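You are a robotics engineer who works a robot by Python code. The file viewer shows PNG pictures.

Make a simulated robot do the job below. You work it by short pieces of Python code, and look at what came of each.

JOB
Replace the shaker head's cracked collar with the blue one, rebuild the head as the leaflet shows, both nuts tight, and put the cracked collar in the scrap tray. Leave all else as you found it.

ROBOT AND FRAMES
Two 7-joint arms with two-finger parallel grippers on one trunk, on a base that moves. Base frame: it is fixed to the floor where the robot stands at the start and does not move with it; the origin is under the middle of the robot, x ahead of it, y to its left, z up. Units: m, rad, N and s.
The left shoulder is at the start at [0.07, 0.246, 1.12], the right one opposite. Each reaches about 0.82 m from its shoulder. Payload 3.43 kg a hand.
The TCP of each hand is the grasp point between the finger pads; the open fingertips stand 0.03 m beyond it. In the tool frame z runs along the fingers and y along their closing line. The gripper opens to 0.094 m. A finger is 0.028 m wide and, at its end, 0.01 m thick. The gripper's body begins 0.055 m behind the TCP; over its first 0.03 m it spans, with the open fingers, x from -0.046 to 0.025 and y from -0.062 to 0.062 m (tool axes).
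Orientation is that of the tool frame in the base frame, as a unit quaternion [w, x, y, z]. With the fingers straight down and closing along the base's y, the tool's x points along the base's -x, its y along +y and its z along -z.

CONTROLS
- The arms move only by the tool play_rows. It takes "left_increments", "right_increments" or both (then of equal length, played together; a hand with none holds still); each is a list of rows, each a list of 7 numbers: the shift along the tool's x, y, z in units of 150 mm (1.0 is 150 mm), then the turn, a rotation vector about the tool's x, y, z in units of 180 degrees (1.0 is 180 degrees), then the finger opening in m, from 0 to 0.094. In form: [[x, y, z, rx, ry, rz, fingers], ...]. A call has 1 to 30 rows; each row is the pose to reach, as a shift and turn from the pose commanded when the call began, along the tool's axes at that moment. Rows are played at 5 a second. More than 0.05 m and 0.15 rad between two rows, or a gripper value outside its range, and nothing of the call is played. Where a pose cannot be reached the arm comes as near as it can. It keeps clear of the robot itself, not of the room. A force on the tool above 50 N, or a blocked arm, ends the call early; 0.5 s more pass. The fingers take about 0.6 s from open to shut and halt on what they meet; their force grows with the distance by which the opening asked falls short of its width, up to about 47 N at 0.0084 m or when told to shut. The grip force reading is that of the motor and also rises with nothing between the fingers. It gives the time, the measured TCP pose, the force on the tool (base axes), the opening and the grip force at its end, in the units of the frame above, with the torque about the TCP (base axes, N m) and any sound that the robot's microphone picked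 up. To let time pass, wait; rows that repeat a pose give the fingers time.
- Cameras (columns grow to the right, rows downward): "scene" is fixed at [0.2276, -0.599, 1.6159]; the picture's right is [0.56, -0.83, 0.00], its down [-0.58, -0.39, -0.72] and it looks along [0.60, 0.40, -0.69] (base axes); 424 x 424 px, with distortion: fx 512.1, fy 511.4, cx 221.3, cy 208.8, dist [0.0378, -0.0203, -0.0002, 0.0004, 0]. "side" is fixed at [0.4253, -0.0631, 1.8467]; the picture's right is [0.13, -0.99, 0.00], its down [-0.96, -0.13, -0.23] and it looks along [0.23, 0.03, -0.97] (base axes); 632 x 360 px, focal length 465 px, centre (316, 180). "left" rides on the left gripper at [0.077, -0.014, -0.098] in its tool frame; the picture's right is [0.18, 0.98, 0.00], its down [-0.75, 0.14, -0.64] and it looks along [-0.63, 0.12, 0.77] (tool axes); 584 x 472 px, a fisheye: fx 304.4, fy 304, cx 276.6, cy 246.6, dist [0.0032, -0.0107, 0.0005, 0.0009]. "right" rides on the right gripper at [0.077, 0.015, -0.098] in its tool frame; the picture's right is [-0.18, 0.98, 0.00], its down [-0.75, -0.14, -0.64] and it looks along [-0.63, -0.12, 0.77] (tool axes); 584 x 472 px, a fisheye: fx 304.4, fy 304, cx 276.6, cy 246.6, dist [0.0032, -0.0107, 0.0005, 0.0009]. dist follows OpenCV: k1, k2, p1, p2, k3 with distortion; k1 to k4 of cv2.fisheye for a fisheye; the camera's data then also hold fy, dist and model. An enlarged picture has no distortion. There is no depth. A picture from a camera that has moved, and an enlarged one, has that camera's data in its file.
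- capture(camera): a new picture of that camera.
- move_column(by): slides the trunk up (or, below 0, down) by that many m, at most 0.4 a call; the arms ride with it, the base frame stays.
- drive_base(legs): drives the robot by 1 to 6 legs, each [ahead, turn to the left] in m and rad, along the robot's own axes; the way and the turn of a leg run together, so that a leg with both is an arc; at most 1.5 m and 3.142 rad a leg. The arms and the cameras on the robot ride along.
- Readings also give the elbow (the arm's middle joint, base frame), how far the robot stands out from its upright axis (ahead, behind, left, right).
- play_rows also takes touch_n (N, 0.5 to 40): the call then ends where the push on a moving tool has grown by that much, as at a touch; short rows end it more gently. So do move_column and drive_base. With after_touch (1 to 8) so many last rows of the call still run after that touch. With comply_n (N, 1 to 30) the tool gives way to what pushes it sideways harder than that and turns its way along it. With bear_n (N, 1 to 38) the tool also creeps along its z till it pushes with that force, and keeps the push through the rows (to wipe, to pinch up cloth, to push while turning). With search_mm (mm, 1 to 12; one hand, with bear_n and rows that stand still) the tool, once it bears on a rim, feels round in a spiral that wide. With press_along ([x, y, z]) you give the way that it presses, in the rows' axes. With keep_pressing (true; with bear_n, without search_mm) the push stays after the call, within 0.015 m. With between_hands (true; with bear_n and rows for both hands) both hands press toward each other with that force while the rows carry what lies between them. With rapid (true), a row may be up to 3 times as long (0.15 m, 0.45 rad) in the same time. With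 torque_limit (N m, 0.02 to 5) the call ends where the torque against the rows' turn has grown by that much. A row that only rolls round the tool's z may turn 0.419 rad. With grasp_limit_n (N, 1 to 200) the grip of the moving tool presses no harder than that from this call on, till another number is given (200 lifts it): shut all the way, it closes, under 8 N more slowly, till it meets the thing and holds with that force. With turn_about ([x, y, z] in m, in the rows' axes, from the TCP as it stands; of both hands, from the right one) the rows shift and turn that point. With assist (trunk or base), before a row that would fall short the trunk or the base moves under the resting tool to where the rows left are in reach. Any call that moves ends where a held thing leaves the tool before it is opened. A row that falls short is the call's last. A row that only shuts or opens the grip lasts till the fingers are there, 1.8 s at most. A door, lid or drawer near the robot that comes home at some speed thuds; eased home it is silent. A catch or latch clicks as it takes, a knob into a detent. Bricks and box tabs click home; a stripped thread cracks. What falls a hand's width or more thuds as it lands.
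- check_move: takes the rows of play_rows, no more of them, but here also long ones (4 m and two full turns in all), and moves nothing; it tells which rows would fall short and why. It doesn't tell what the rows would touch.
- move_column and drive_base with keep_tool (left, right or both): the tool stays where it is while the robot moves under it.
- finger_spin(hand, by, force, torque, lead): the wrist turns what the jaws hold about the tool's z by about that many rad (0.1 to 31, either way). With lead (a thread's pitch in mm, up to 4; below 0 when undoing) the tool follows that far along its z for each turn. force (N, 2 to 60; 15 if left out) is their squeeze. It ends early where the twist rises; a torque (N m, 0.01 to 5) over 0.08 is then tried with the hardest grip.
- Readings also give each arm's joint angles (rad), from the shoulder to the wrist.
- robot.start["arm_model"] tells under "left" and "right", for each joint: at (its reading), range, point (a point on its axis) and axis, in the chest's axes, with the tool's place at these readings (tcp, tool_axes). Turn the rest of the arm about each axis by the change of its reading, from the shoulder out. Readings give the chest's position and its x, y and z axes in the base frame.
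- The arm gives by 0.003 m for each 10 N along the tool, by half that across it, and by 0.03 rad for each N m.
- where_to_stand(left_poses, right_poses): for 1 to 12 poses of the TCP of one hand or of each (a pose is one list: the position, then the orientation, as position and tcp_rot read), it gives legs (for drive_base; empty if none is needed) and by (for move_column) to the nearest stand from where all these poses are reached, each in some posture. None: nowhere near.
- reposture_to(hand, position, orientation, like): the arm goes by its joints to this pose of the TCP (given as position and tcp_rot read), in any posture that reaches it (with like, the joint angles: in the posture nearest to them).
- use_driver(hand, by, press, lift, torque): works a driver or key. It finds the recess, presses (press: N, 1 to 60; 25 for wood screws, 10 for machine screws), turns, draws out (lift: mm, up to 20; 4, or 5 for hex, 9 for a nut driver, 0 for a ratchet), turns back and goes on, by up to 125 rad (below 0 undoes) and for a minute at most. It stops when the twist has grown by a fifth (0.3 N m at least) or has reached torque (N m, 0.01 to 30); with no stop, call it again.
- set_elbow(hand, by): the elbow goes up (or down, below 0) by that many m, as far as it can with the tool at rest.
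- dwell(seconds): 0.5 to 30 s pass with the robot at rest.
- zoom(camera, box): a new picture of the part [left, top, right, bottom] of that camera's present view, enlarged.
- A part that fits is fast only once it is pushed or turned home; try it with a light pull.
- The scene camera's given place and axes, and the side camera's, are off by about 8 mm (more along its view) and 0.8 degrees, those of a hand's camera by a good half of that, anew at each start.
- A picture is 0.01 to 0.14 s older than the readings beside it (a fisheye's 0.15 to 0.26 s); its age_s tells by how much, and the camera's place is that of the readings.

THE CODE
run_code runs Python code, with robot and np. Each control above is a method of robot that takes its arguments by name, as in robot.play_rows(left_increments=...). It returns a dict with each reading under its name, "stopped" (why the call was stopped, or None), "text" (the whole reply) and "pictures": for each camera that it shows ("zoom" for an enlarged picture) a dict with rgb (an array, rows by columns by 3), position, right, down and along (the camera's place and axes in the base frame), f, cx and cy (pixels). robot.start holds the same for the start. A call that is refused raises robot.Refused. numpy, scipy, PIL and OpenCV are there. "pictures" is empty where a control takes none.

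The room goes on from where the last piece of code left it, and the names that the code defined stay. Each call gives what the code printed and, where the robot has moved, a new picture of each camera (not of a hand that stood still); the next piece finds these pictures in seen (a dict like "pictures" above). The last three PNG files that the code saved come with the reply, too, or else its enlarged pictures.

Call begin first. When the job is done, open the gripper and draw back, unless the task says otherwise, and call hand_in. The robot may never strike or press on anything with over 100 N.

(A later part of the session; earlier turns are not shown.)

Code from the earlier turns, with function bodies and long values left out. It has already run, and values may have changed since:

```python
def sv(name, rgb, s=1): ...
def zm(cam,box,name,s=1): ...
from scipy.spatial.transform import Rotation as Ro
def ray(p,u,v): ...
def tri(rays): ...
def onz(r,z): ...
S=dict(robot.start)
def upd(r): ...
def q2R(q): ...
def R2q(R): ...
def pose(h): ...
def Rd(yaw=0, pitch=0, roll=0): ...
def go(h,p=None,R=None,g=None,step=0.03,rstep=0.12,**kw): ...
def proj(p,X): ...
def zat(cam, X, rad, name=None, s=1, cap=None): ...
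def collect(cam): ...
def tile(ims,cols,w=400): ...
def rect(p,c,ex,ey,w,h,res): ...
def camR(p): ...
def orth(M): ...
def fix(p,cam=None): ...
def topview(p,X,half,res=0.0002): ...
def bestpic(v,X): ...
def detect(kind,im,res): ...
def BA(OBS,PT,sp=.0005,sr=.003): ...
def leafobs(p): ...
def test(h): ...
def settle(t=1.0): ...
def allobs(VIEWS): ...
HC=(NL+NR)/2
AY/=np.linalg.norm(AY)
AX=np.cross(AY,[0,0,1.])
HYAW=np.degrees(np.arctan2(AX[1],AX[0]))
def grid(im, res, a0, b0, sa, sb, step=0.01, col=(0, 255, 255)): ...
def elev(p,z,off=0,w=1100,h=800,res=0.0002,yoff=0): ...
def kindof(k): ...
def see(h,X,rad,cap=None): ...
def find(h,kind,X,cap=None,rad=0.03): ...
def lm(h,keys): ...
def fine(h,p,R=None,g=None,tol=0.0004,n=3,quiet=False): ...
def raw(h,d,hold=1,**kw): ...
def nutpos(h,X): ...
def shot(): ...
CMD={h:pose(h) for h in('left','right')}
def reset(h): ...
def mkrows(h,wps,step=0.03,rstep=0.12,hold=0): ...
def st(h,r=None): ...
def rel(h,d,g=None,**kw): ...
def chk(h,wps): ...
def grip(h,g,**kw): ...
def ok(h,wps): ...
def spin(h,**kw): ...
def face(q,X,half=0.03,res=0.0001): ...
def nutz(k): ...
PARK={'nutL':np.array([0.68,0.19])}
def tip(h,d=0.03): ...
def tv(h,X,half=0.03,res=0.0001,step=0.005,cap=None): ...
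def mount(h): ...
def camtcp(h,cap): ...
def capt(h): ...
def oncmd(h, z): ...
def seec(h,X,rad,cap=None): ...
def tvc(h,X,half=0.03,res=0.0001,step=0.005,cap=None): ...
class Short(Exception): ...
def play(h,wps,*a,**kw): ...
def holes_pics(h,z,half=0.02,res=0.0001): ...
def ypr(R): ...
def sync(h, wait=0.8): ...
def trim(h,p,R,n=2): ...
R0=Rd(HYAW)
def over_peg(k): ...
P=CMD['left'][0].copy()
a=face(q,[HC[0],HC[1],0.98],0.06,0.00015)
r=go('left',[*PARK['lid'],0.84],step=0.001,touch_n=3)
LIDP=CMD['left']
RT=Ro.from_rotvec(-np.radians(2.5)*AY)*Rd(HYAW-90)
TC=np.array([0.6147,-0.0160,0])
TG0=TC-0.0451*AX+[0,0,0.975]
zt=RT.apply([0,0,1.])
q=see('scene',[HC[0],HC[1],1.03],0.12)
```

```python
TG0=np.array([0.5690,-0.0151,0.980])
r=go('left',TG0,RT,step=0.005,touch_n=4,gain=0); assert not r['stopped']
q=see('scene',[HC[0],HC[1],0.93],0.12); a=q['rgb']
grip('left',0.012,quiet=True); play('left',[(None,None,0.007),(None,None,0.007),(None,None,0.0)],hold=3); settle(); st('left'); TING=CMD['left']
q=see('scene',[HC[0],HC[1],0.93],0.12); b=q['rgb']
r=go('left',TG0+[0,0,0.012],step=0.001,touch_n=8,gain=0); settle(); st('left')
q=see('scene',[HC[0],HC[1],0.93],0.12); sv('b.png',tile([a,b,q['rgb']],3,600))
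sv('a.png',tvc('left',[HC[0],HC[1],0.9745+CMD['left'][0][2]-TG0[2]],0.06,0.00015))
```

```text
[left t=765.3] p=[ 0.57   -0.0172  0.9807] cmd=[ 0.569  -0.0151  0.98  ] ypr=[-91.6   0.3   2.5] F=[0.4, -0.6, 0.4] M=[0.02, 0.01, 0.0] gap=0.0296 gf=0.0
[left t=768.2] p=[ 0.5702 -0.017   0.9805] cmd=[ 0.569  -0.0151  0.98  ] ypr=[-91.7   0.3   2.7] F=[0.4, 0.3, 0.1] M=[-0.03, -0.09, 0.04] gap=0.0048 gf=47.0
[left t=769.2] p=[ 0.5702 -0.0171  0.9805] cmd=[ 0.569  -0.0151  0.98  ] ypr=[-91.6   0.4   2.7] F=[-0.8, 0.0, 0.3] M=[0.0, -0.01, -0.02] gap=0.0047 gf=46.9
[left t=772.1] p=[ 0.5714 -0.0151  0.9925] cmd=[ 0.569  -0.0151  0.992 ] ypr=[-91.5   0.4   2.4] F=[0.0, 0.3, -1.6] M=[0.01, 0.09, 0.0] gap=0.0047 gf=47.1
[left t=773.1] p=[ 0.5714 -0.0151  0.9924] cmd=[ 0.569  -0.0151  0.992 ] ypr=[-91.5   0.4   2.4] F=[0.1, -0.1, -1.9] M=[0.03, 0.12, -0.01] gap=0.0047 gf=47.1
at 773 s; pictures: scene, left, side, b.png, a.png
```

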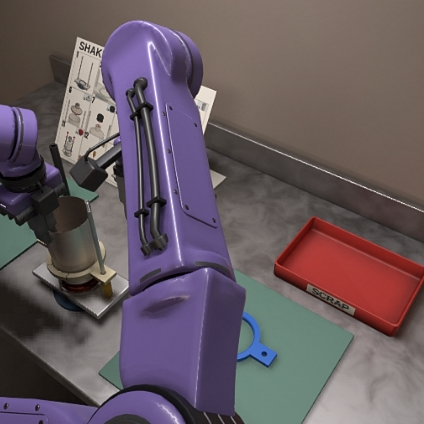

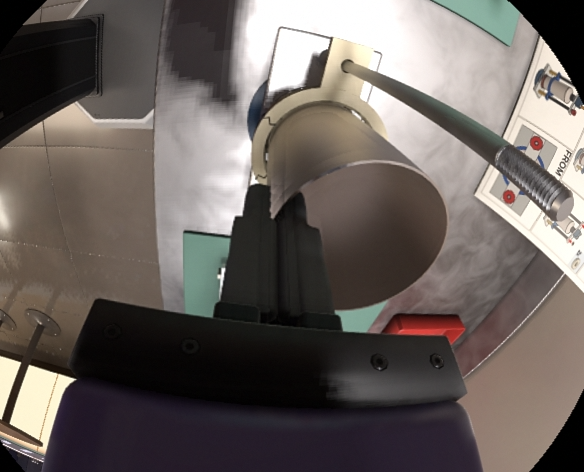

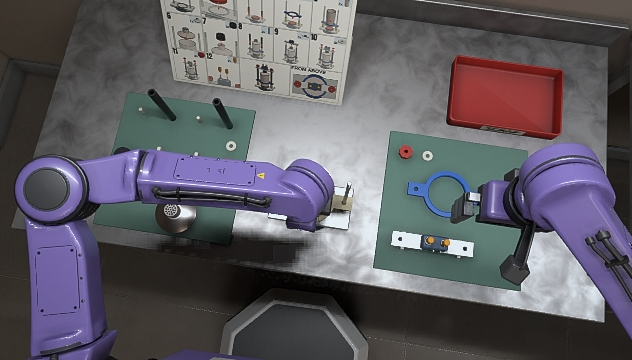

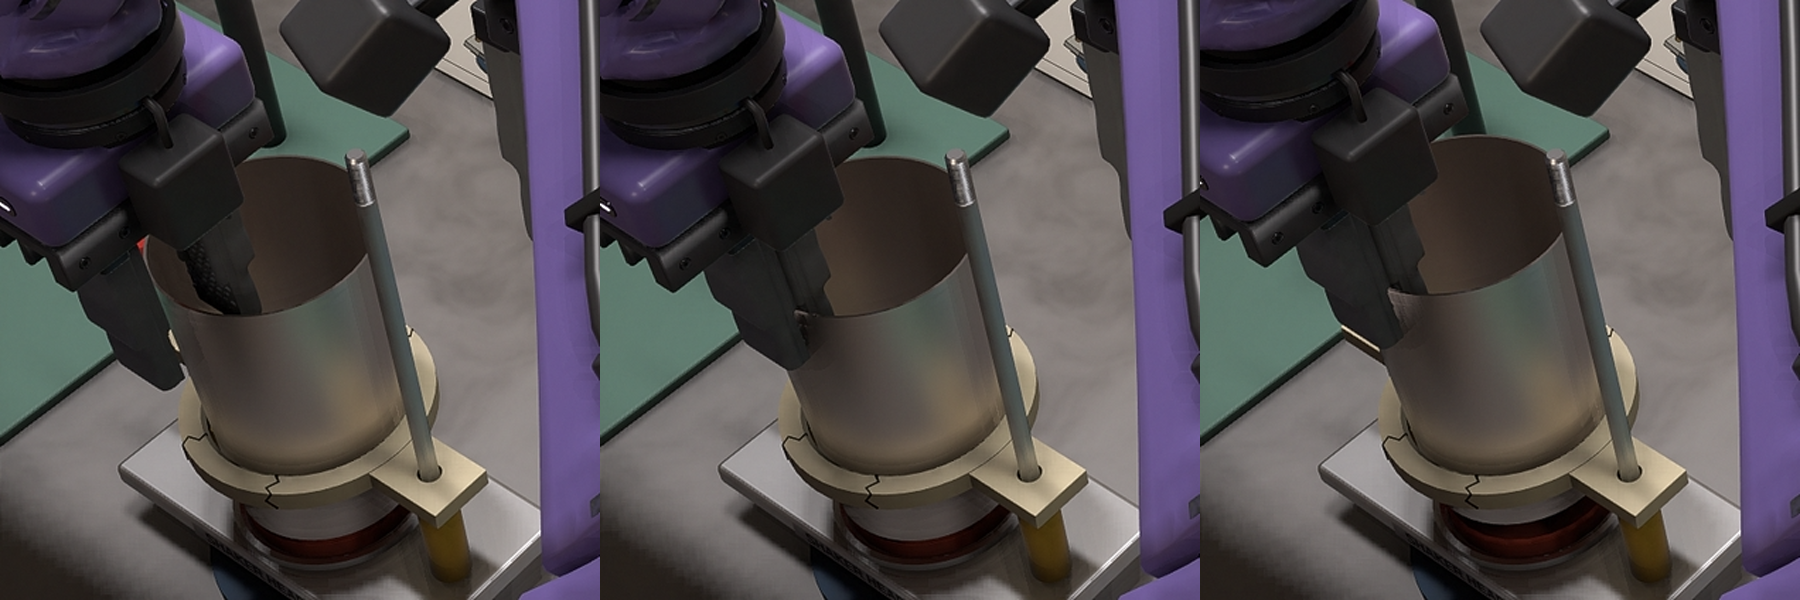

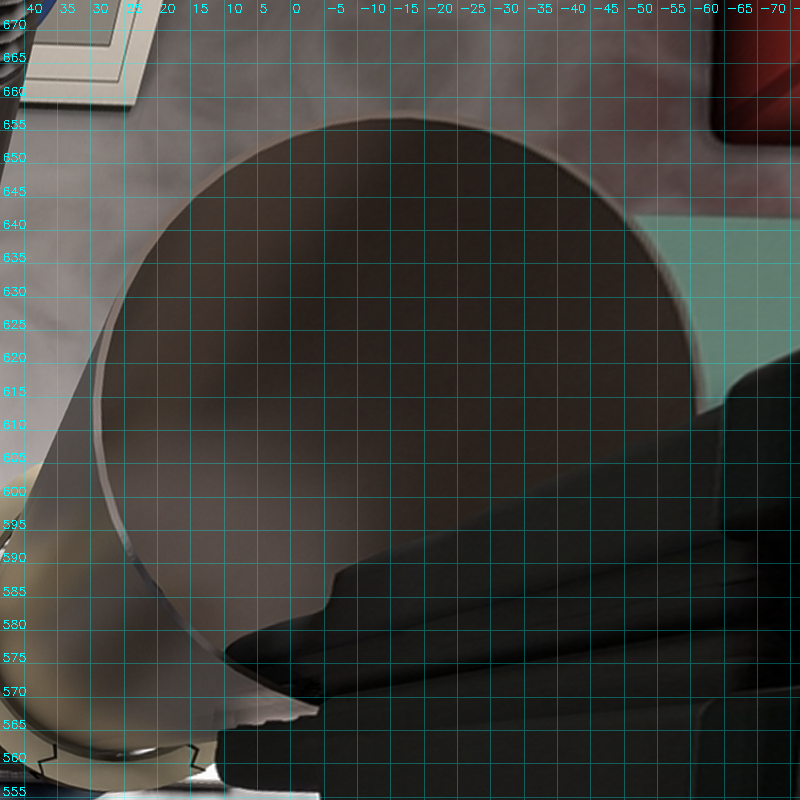

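```python
r=go('left',TG0+[0,0,0.075],step=0.004,touch_n=8,gain=0); assert not r['stopped']
settle(); 
q=see('scene',[HC[0],HC[1],0.96],0.13); a=face(q,[HC[0],HC[1],0.96],0.12,0.0003)
q=see('right',[HC[0],HC[1],0.96],0.13); b=face(q,[HC[0],HC[1],0.96],0.12,0.0003)
sv('a.png',np.hstack([a,b]))
sv('b.png',tvc('left',[HC[0],HC[1],0.9745+0.075-0.15],0.06,0.00015))
go('left',TG0+[0,0,0.25],step=0.015,gain=0)
```

```text
[left t=776.8] p=[ 0.5706 -0.0152  1.0534] cmd=[ 0.569  -0.0151  1.055 ] ypr=[-91.7   0.4   2.3] F=[-0.6, -0.4, -2.1] M=[-0.02, 0.11, 0.0] gap=0.0047 gf=47.0
[left t=780.6] p=[ 0.5709 -0.0156  1.2318] cmd=[ 0.569  -0.0151  1.23  ] ypr=[-91.8   0.3   2.5] F=[-0.1, -0.3, -2.3] M=[-0.01, 0.14, -0.01] gap=0.0047 gf=47.1
at 781 s; pictures: scene, left, side, a.png, b.png
```

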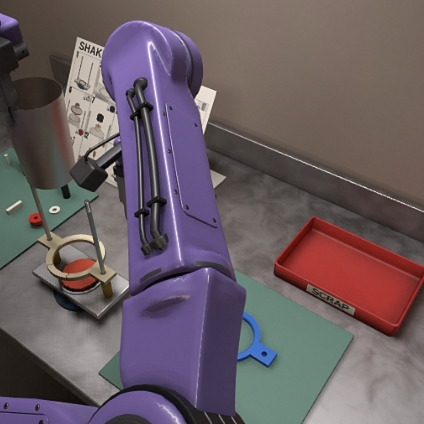

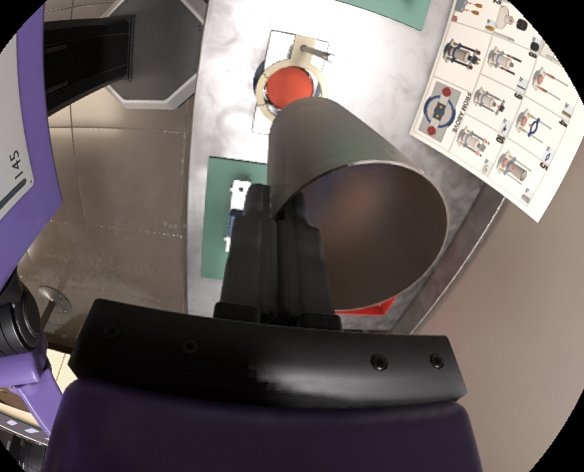

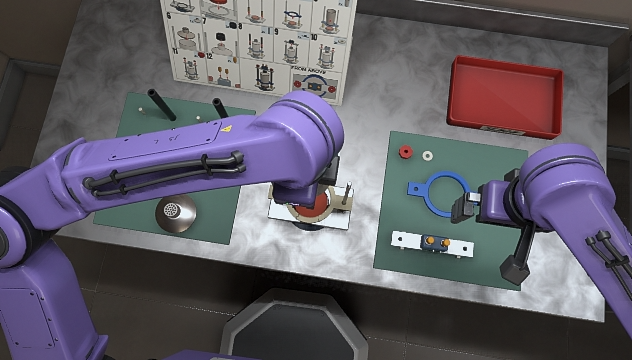

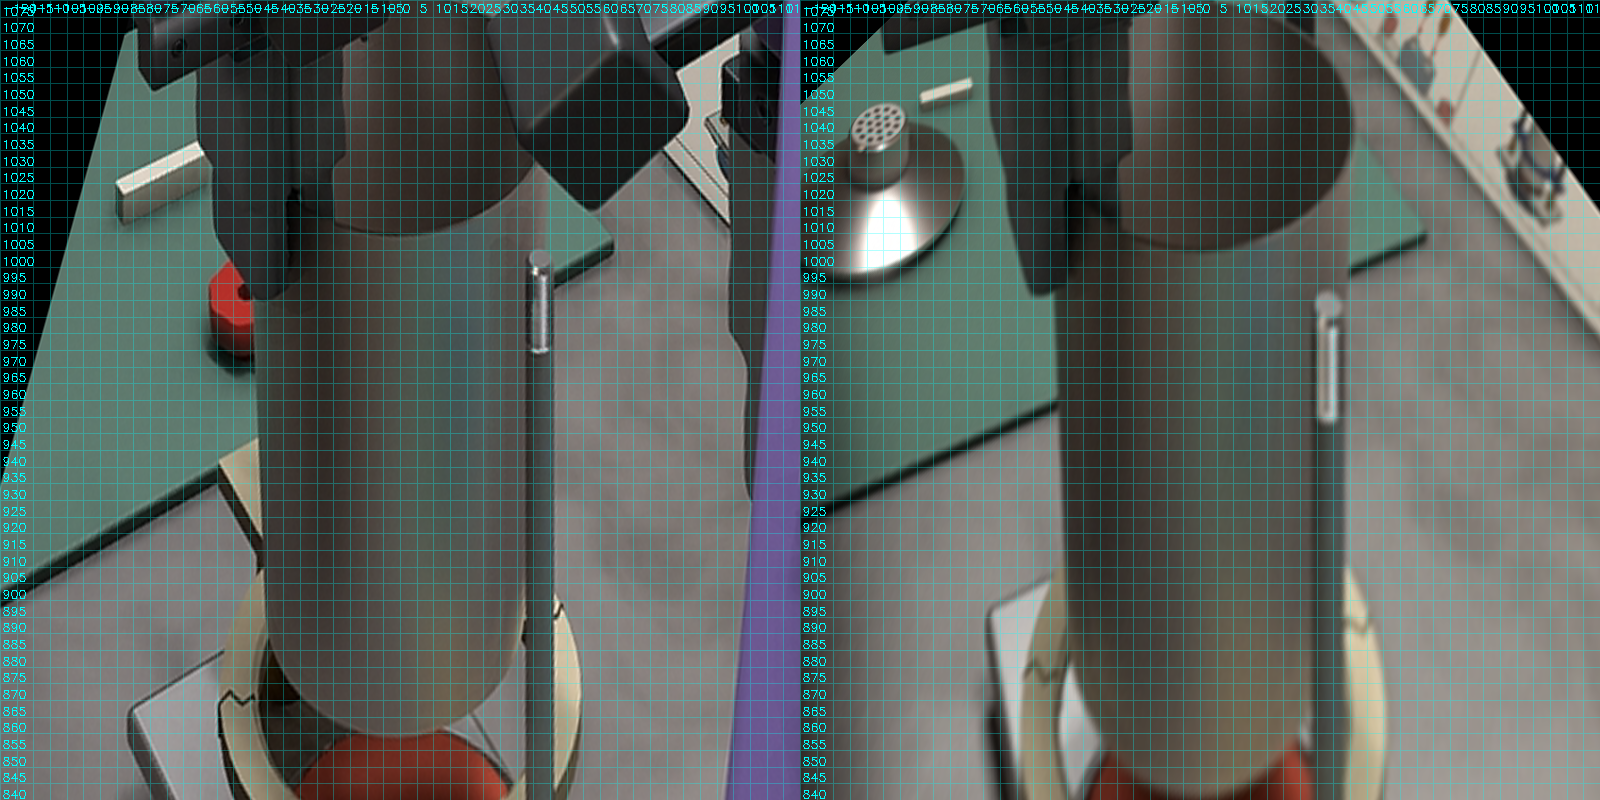

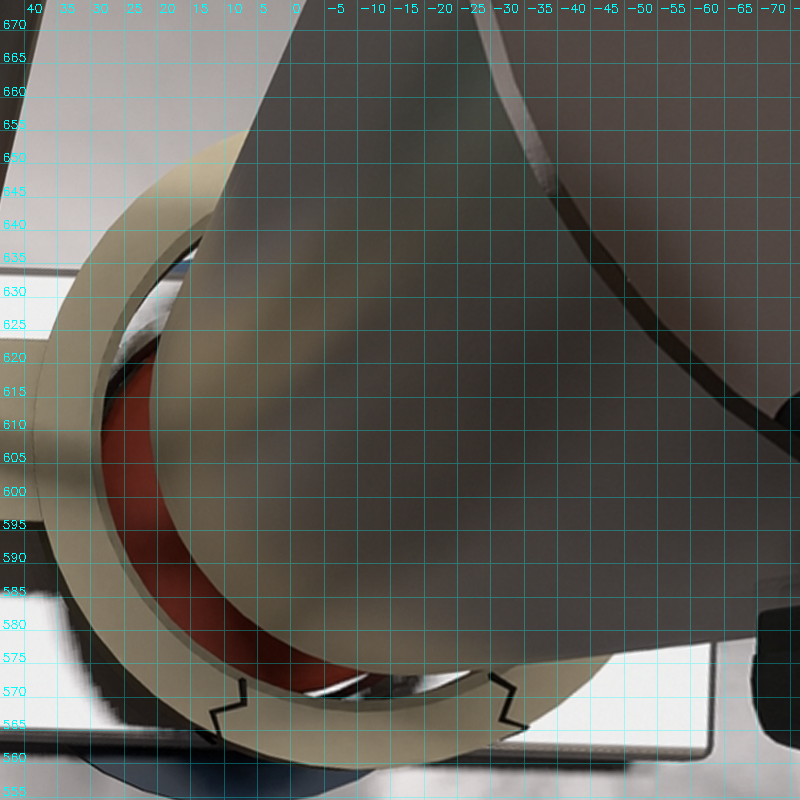

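```python
PARK['tin']=np.array([0.562,0.197])
play('left',[([*PARK['tin'],1.23],None,None),([*PARK['tin'],0.98],None,None)],quiet=True,step=0.02)
go('left',[*PARK['tin'],0.958],step=0.008,quiet=True)
r=go('left',[*PARK['tin'],0.93],step=0.001,touch_n=4); assert r['stopped']; TINP=CMD['left']
settle(0.6); st('left')
play('left',[(None,None,0.008),(None,None,0.008),(None,None,0.03)],hold=3); go('left',CMD['left'][0]-0.06*zt,step=0.012,quiet=True); settle()
sv('a.png',tvc('left',[0.607,0.196,TINP[0][2]-0.0055],0.06,0.00015))
go('left',[0.56,0.2,1.13],quiet=True)
```

```text
[left t=791.2] p=[0.5626 0.1965 0.9434] cmd=[0.5626 0.1965 0.9434] ypr=[-91.6   0.3   2.5] F=[0.0, 0.2, -3.0] M=[0.0, 0.09, 0.01] gap=0.0047 gf=46.7 STOP=stopped in row 18 (left hand): the force on the tool changed by as much as was asked; the commanded pose now lies on the row's line, as far along as the tool got
   > stopped in row 18 (left hand): the force on the tool changed by as much as was asked; the commanded pose now lies on the row's line, as far along as the tool got
[left t=791.8] p=[0.5626 0.1966 0.9434] cmd=[0.5626 0.1965 0.9434] ypr=[-91.6   0.3   2.5] F=[0.1, -0.1, -2.9] M=[-0.03, 0.09, 0.0] gap=0.0047 gf=47.1
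[left t=793.4] p=[0.5629 0.1965 0.9435] cmd=[0.5626 0.1965 0.9434] ypr=[-91.6   0.3   2.5] F=[-0.3, 0.5, 0.0] M=[-0.03, -0.01, -0.01] gap=0.0299 gf=0.0
at 798 s; pictures: scene, left, side, a.png
```

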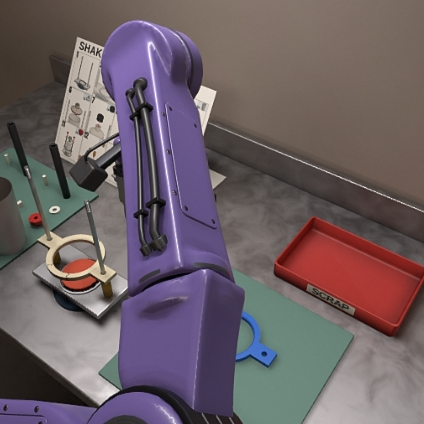

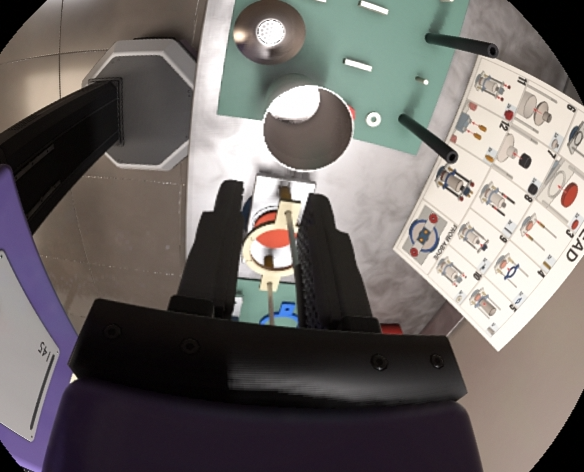

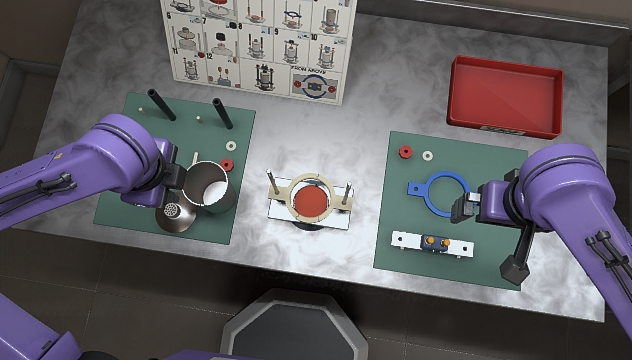

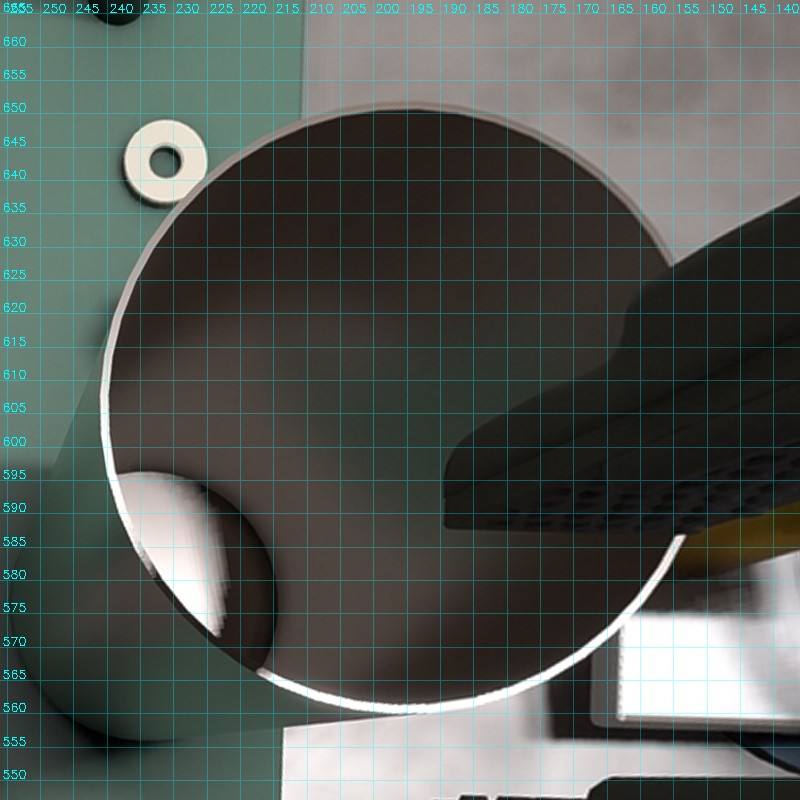

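```python
go('left',[0.56,0.22,1.2],Rd(-60,10),0.094,quiet=True)
r=upd(robot.move_column(by=-0.07)); reset('left'); reset('right'); print(S['chest position'])
OBSL=([0.60,0.22,1.10],Rd(-85,40))
if ok('left',[(*OBSL,None)]): go('left',*OBSL)
RC=Rd(HYAW+90); CG=np.array([HC[0],HC[1],0])-0.0468*AX
print(CG)
ok('right',[([CG[0],CG[1],1.13],RC,0.03),([CG[0],CG[1],0.89],RC,0.03)])
go('right',[0.56,-0.2,1.15],RC,0.03,quiet=True); go('right',[CG[0],CG[1],1.15],RC,quiet=True); trim('right',[CG[0],CG[1],1.12],RC,1)
sv('a.png',tvc('right',[HC[0],HC[1],0.875],0.1,0.0002,0.01))
q=see('left',[HC[0],HC[1],0.86],0.09); sv('b.png',face(q,[HC[0],HC[1],0.86],0.07,0.00015))
print(S['right_elbow'],S['right_joint angles'])
```

```text
[0.1697, 0.0001, 1.0832]
every row is in reach
[left t=802.3] p=[0.5997 0.2181 1.0993] cmd=[0.5999 0.2194 1.0998] ypr=[-84.4 -39.9  -0.3] F=[0.0, -0.8, -0.4] M=[-0.01, -0.01, -0.04] gap=0.094 gf=0.1
[ 0.5677 -0.0151  0.    ]
every row is in reach
  trim right cam [ 0.5694 -0.0157  1.1185] [88.12  0.25  0.01] read [ 0.5678 -0.0154  1.1188] [88.22  0.    0.  ]
[0.458, -0.3276, 1.2522] [2.244, 0.386, 1.494, 1.681, -0.229, -2.072, 0.469]
at 810 s; pictures: scene, right, left, side, a.png, b.png
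```

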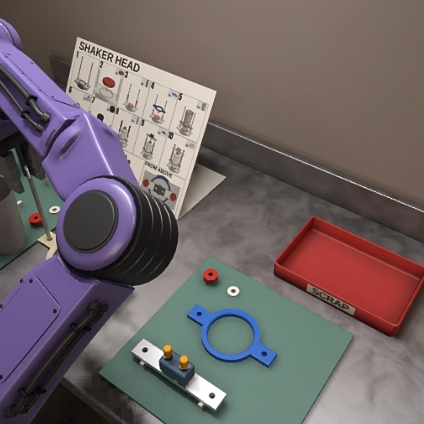

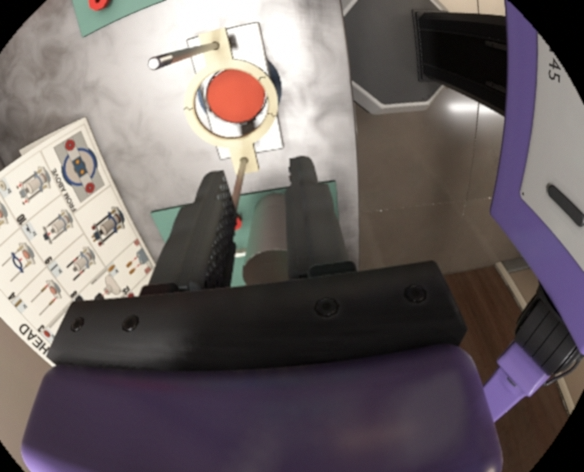

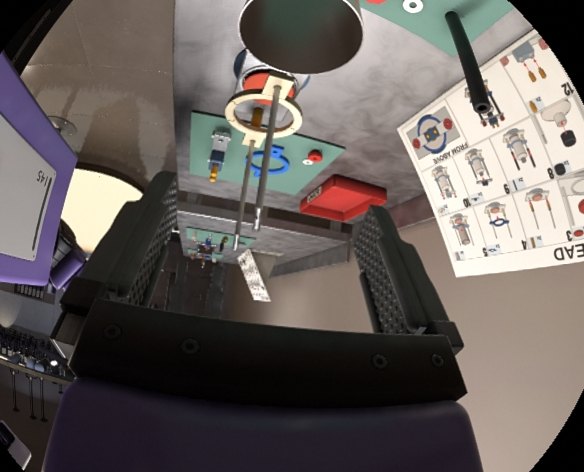

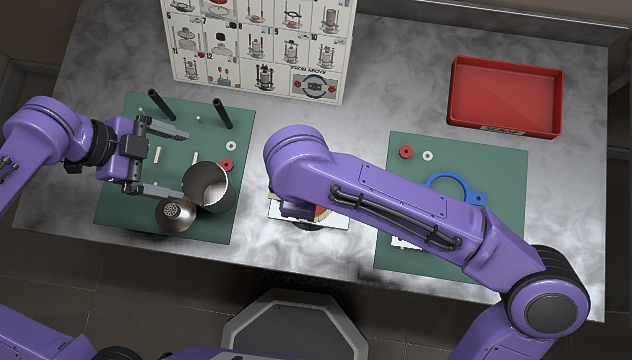

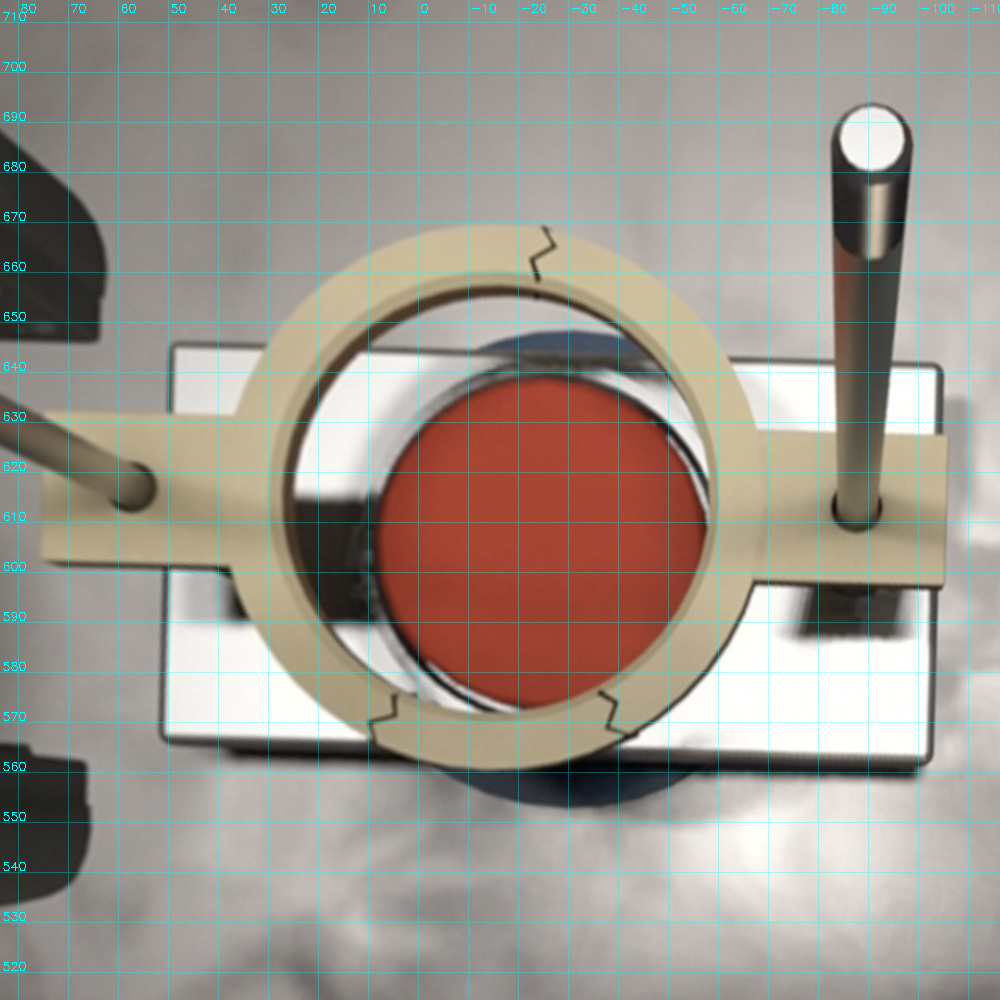

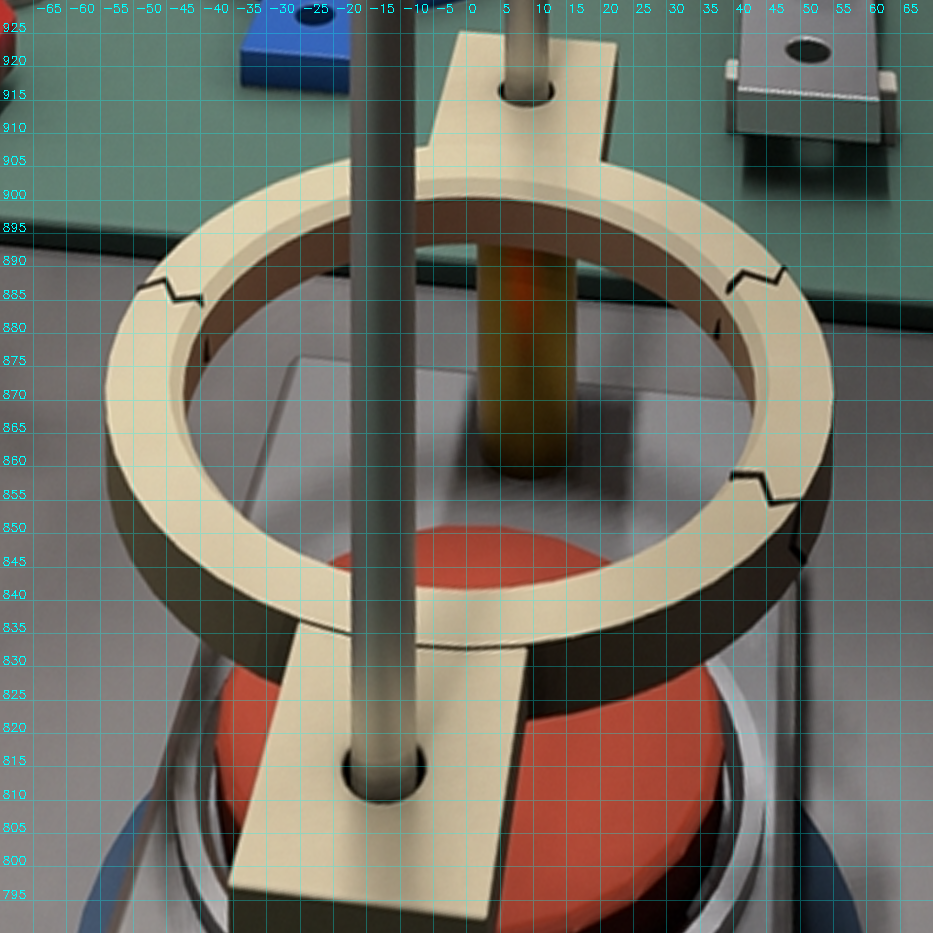

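```python
r=upd(robot.set_elbow(hand='right',by=0.08)); print(S['right_elbow'],S['right_joint angles'])
CG=np.array([0.6144,-0.0156,0])-0.047*AX
r=go('right',[CG[0],CG[1],1.0],RC,step=0.006,touch_n=5); assert not r['stopped']; print(S['right_elbow'])
r=go('right',[CG[0],CG[1],0.93],RC,step=0.005,touch_n=5); assert not r['stopped']; print(S['right_elbow'])
trim('right',[CG[0],CG[1],0.925],RC,1)
sv('a.png',tvc('right',[HC[0],HC[1],0.877],0.1,0.0002,0.01))
q=see('left',[0.58,-0.016,1.0],0.15); sv('b.png',q['rgb'][::-1,::-1],1.5)
```

```text
[0.3875, -0.2939, 1.3281] [2.656, 0.26, 1.042, 1.679, -0.016, -1.731, 0.035]
[right t=817.1] p=[ 0.5674 -0.0128  0.9998] cmd=[ 0.5674 -0.0138  0.9999] ypr=[88.2  0.2  0.2] F=[0.1, -0.1, 0.9] M=[-0.03, 0.03, -0.01] gap=0.0297 gf=0.2
[0.4172, -0.2882, 1.3101]
[right t=820.4] p=[ 0.568  -0.0148  0.9295] cmd=[ 0.5676 -0.0144  0.9299] ypr=[88.2  0.1  0.1] F=[0.5, 0.3, -0.5] M=[-0.02, 0.01, 0.02] gap=0.0297 gf=0.1
[0.4415, -0.2783, 1.2876]
  trim right cam [ 0.5676 -0.0137  0.9247] [88.67  0.14  0.04] read [ 0.5667 -0.0128  0.925 ] [88.7   0.16 -0.  ]
at 823 s; pictures: scene, right, side, a.png, b.png
```

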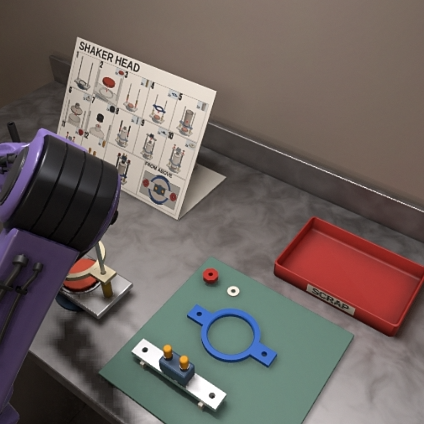

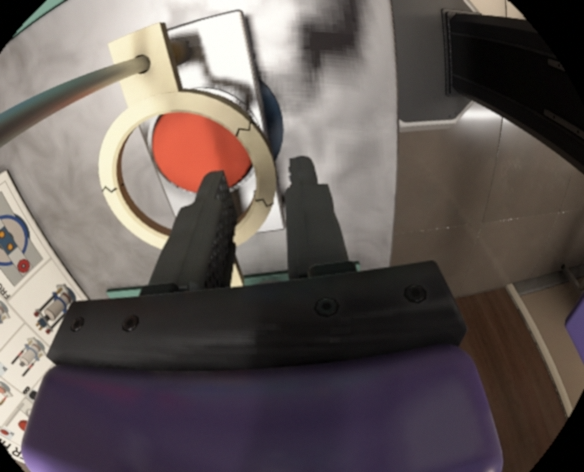

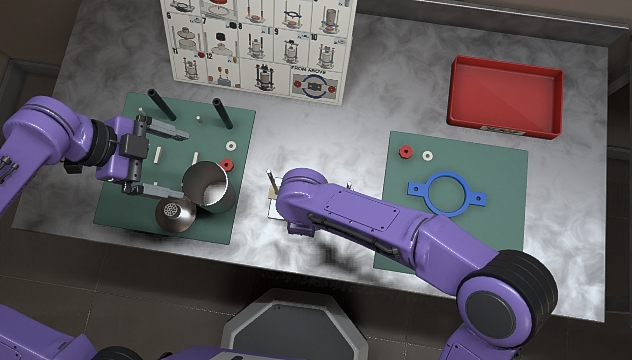

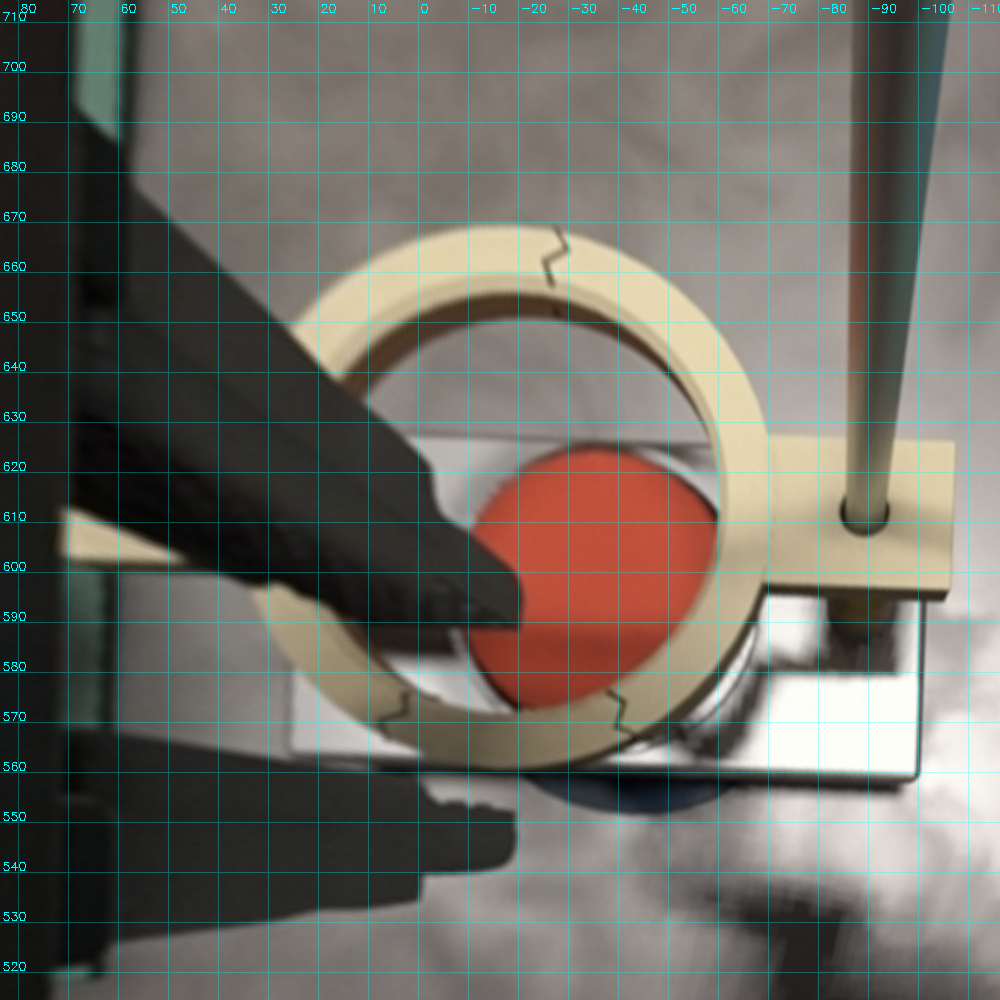

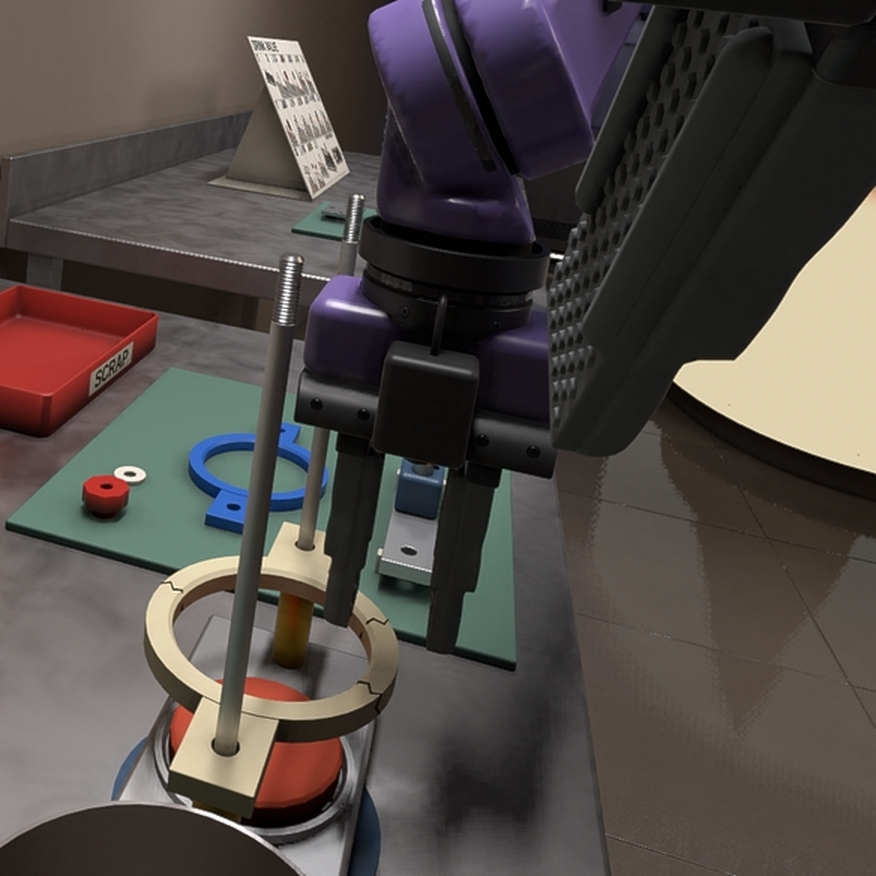

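```python
CG=np.array([0.5677,-0.0146,0.898])
r=go('right',CG,RC,step=0.004,touch_n=4,gain=0); assert not r['stopped']
play('right',[(None,None,0.018),(None,None,0.018),(None,None,0.0)],hold=3); settle(); st('right'); COLG=CMD['right']
r=go('right',CG+[0,0,0.015],step=0.001,touch_n=5,gain=0); settle(); st('right')
sv('a.png',tvc('right',[HC[0],HC[1],0.877+CMD['right'][0][2]-CG[2]],0.1,0.0002,0.01))
q=see('left',[0.6,-0.016,0.89],0.08); sv('b.png',q['rgb'][::-1,::-1],1.5)
```

```text
[right t=824.7] p=[ 0.5671 -0.0138  0.8976] cmd=[ 0.5677 -0.0146  0.898 ] ypr=[88.7  0.2 -0. ] F=[-0.4, 0.2, -0.2] M=[-0.02, 0.0, 0.04] gap=0.0297 gf=0.0
[right t=826.5] p=[ 0.5673 -0.0136  0.8974] cmd=[ 0.5677 -0.0146  0.898 ] ypr=[88.2  0.2 -0. ] F=[-0.6, -0.4, 0.7] M=[0.0, -0.01, -0.19] gap=0.012 gf=47.0
[right t=827.5] p=[ 0.5673 -0.0136  0.8974] cmd=[ 0.5677 -0.0146  0.898 ] ypr=[88.2  0.2 -0. ] F=[-0.7, 0.3, -0.5] M=[0.0, 0.0, -0.19] gap=0.012 gf=47.3
[right t=830.8] p=[ 0.5675 -0.0131  0.9114] cmd=[ 0.5677 -0.0146  0.913 ] ypr=[88.2  0.2  0.2] F=[-0.6, 0.1, -2.2] M=[-0.03, 0.06, -0.25] gap=0.0119 gf=46.6
[right t=831.8] p=[ 0.5675 -0.013   0.9118] cmd=[ 0.5677 -0.0146  0.913 ] ypr=[88.2  0.2  0.2] F=[-0.5, -0.3, -1.3] M=[0.02, 0.07, -0.24] gap=0.0119 gf=47.5
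at 832 s; pictures: scene, right, side, a.png, b.png
```

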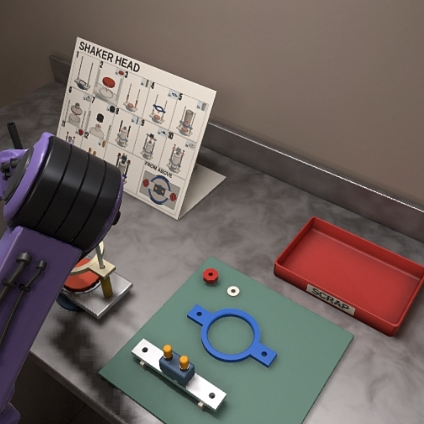

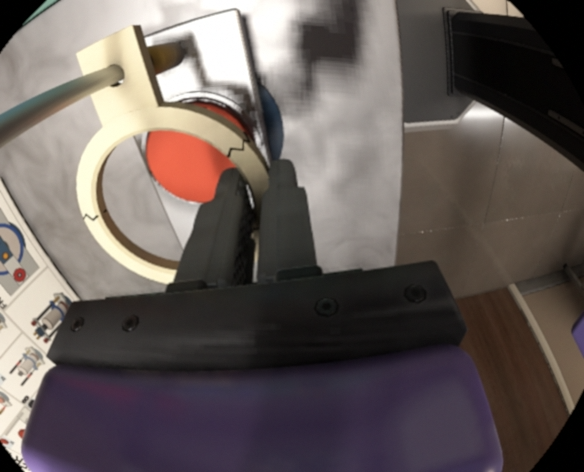

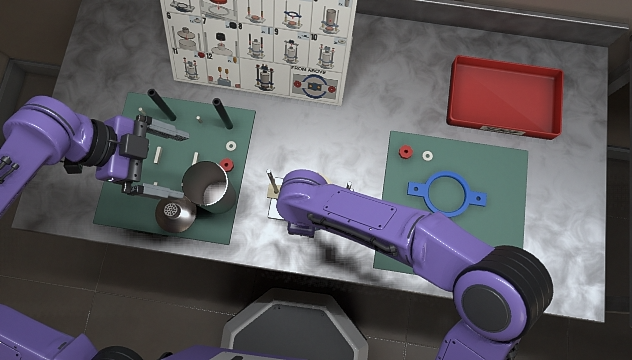

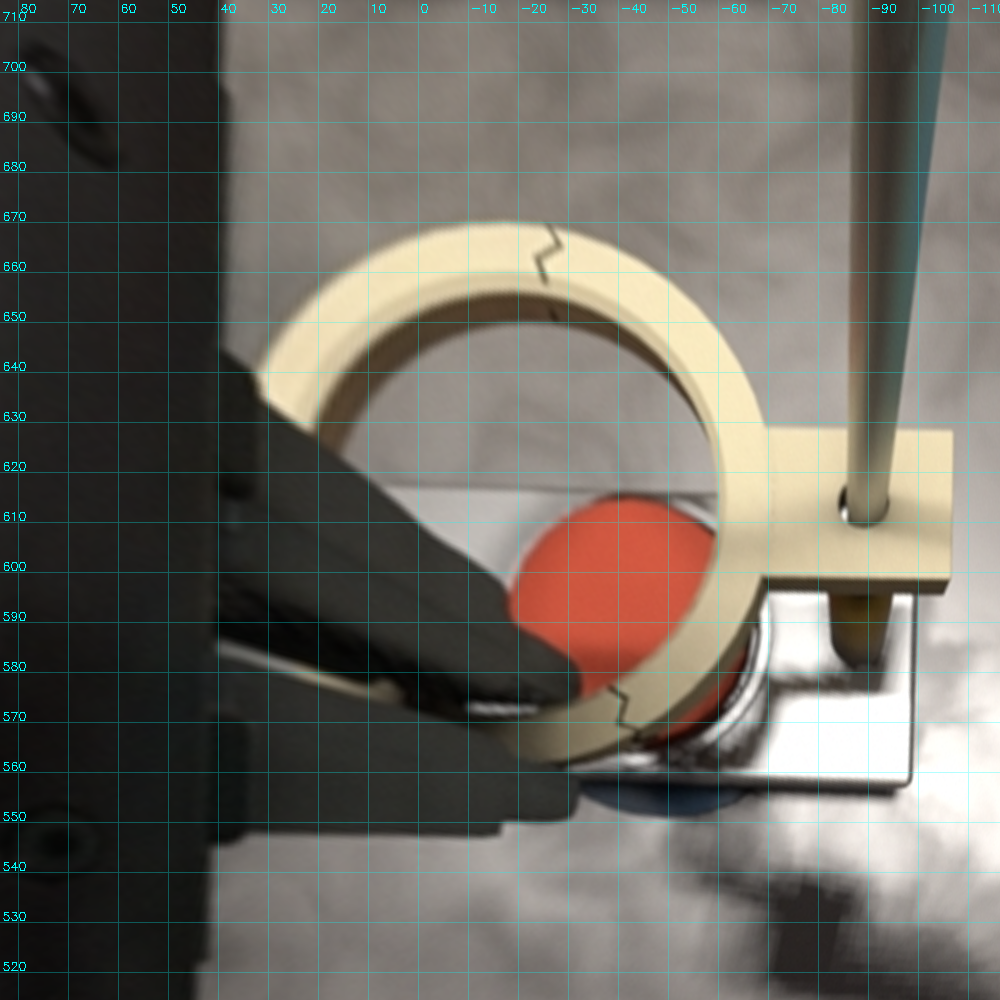

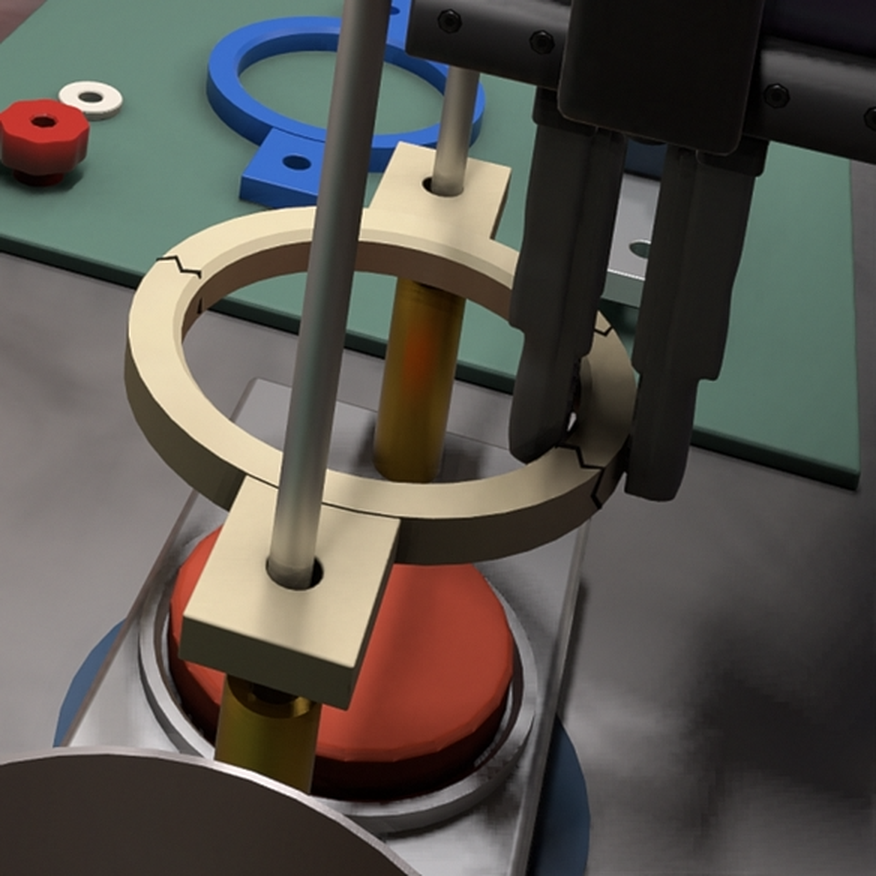

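```python
def turn_about(h,C,deg,axis=(0,0,1.),d=(0,0,0),**kw):
    p,R=CMD[h]; Q=Ro.from_rotvec(np.radians(deg)*np.array(axis,float)); C=np.array(C,float)
    return go(h,C+Q.apply(p-C)+np.array(d,float),Q*R,gain=0,**kw)
def ringc(h='right'): p,R=CMD[h]; return p+R.apply([0,-0.047,0.021])
print(ringc())
turn_about('right',ringc(),-0.8,hold=3)
turn_about('right',ringc(),-0.5,hold=3)
q=see('left',[0.6,-0.016,0.89],0.08); sv('b.png',q['rgb'][::-1,::-1],1.5)
```

```text
[ 0.6147 -0.016   0.892 ]
[right t=832.6] p=[ 0.5685 -0.0135  0.9126] cmd=[ 0.5677 -0.0139  0.913 ] ypr=[87.7 -0.2 -0.2] F=[0.3, 0.8, -0.2] M=[0.01, 0.04, 0.0] gap=0.0119 gf=47.1
[right t=833.5] p=[ 0.5665 -0.013   0.9134] cmd=[ 0.5677 -0.0135  0.913 ] ypr=[87.1 -0.2  0. ] F=[0.2, -0.2, -1.0] M=[0.03, 0.04, 0.01] gap=0.0119 gf=46.6
at 834 s; pictures: scene, side, b.png
```

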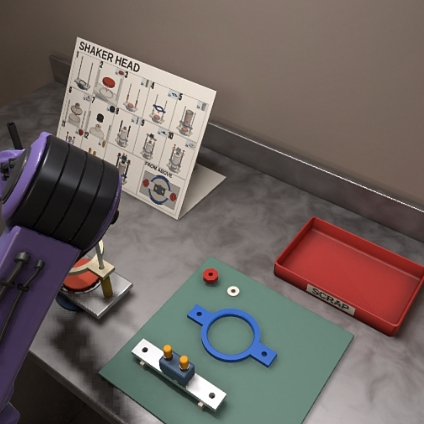

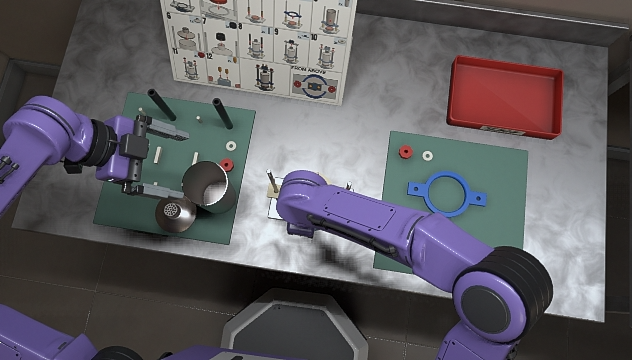

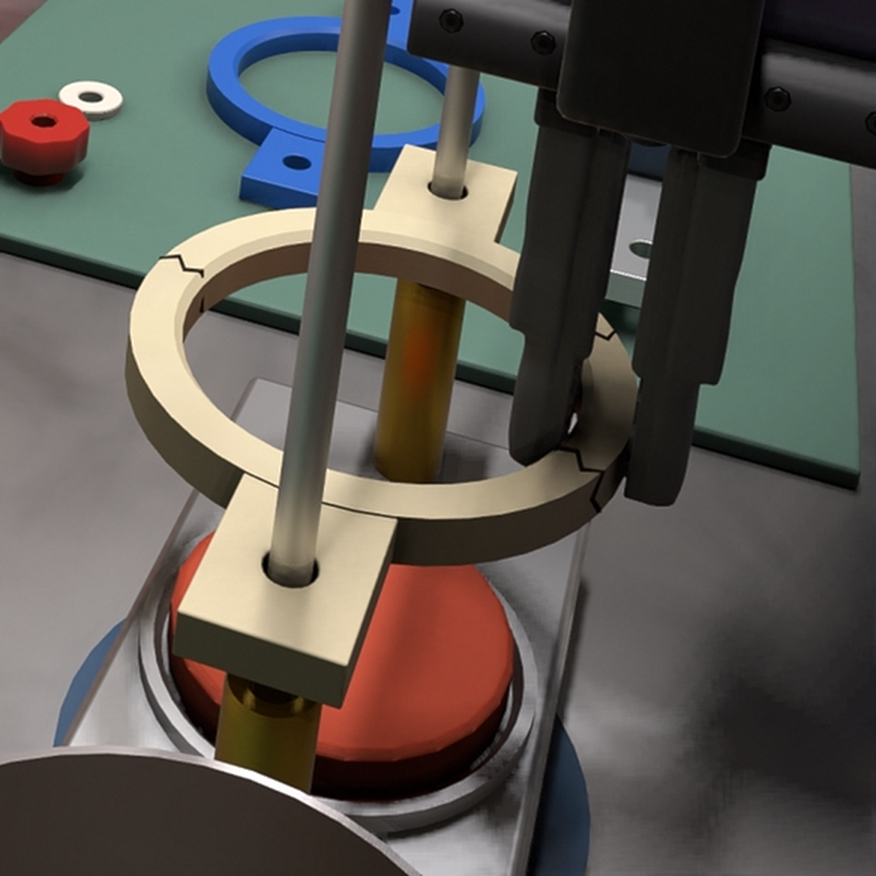

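```python
for z in (0.97,1.03,1.075,1.105):
    P=CMD['right'][0]; r=go('right',[P[0],P[1],z],step=0.004,touch_n=5,gain=0)
    if r['stopped']: break
settle()
q=see('left',[0.6,-0.016,1.06],0.08); sv('b.png',q['rgb'][::-1,::-1],1.5)
sv('a.png',tvc('right',[HC[0],HC[1],CMD['right'][0][2]-0.021],0.1,0.0002,0.01))
```

```text
[right t=837.0] p=[ 0.5666 -0.0128  0.9705] cmd=[ 0.5677 -0.0135  0.97  ] ypr=[87.1 -0.2  0. ] F=[-0.1, -0.4, -0.5] M=[0.01, 0.0, 0.0] gap=0.0119 gf=47.2
[right t=840.4] p=[ 0.5672 -0.0139  1.0293] cmd=[ 0.5677 -0.0135  1.03  ] ypr=[87.1 -0.2  0. ] F=[0.8, -0.2, -1.0] M=[0.02, 0.02, -0.03] gap=0.0119 gf=46.6
[right t=843.3] p=[ 0.5665 -0.0132  1.073 ] cmd=[ 0.5677 -0.0135  1.075 ] ypr=[87.1 -0.2  0. ] F=[0.0, -0.1, -1.6] M=[-0.03, 0.0, 0.01] gap=0.0119 gf=46.9
[right t=845.4] p=[ 0.5671 -0.0127  1.1043] cmd=[ 0.5677 -0.0135  1.105 ] ypr=[87.1 -0.2  0. ] F=[0.1, 0.0, -0.7] M=[0.0, 0.02, 0.0] gap=0.0119 gf=46.9
at 846 s; pictures: scene, right, side, b.png, a.png
```

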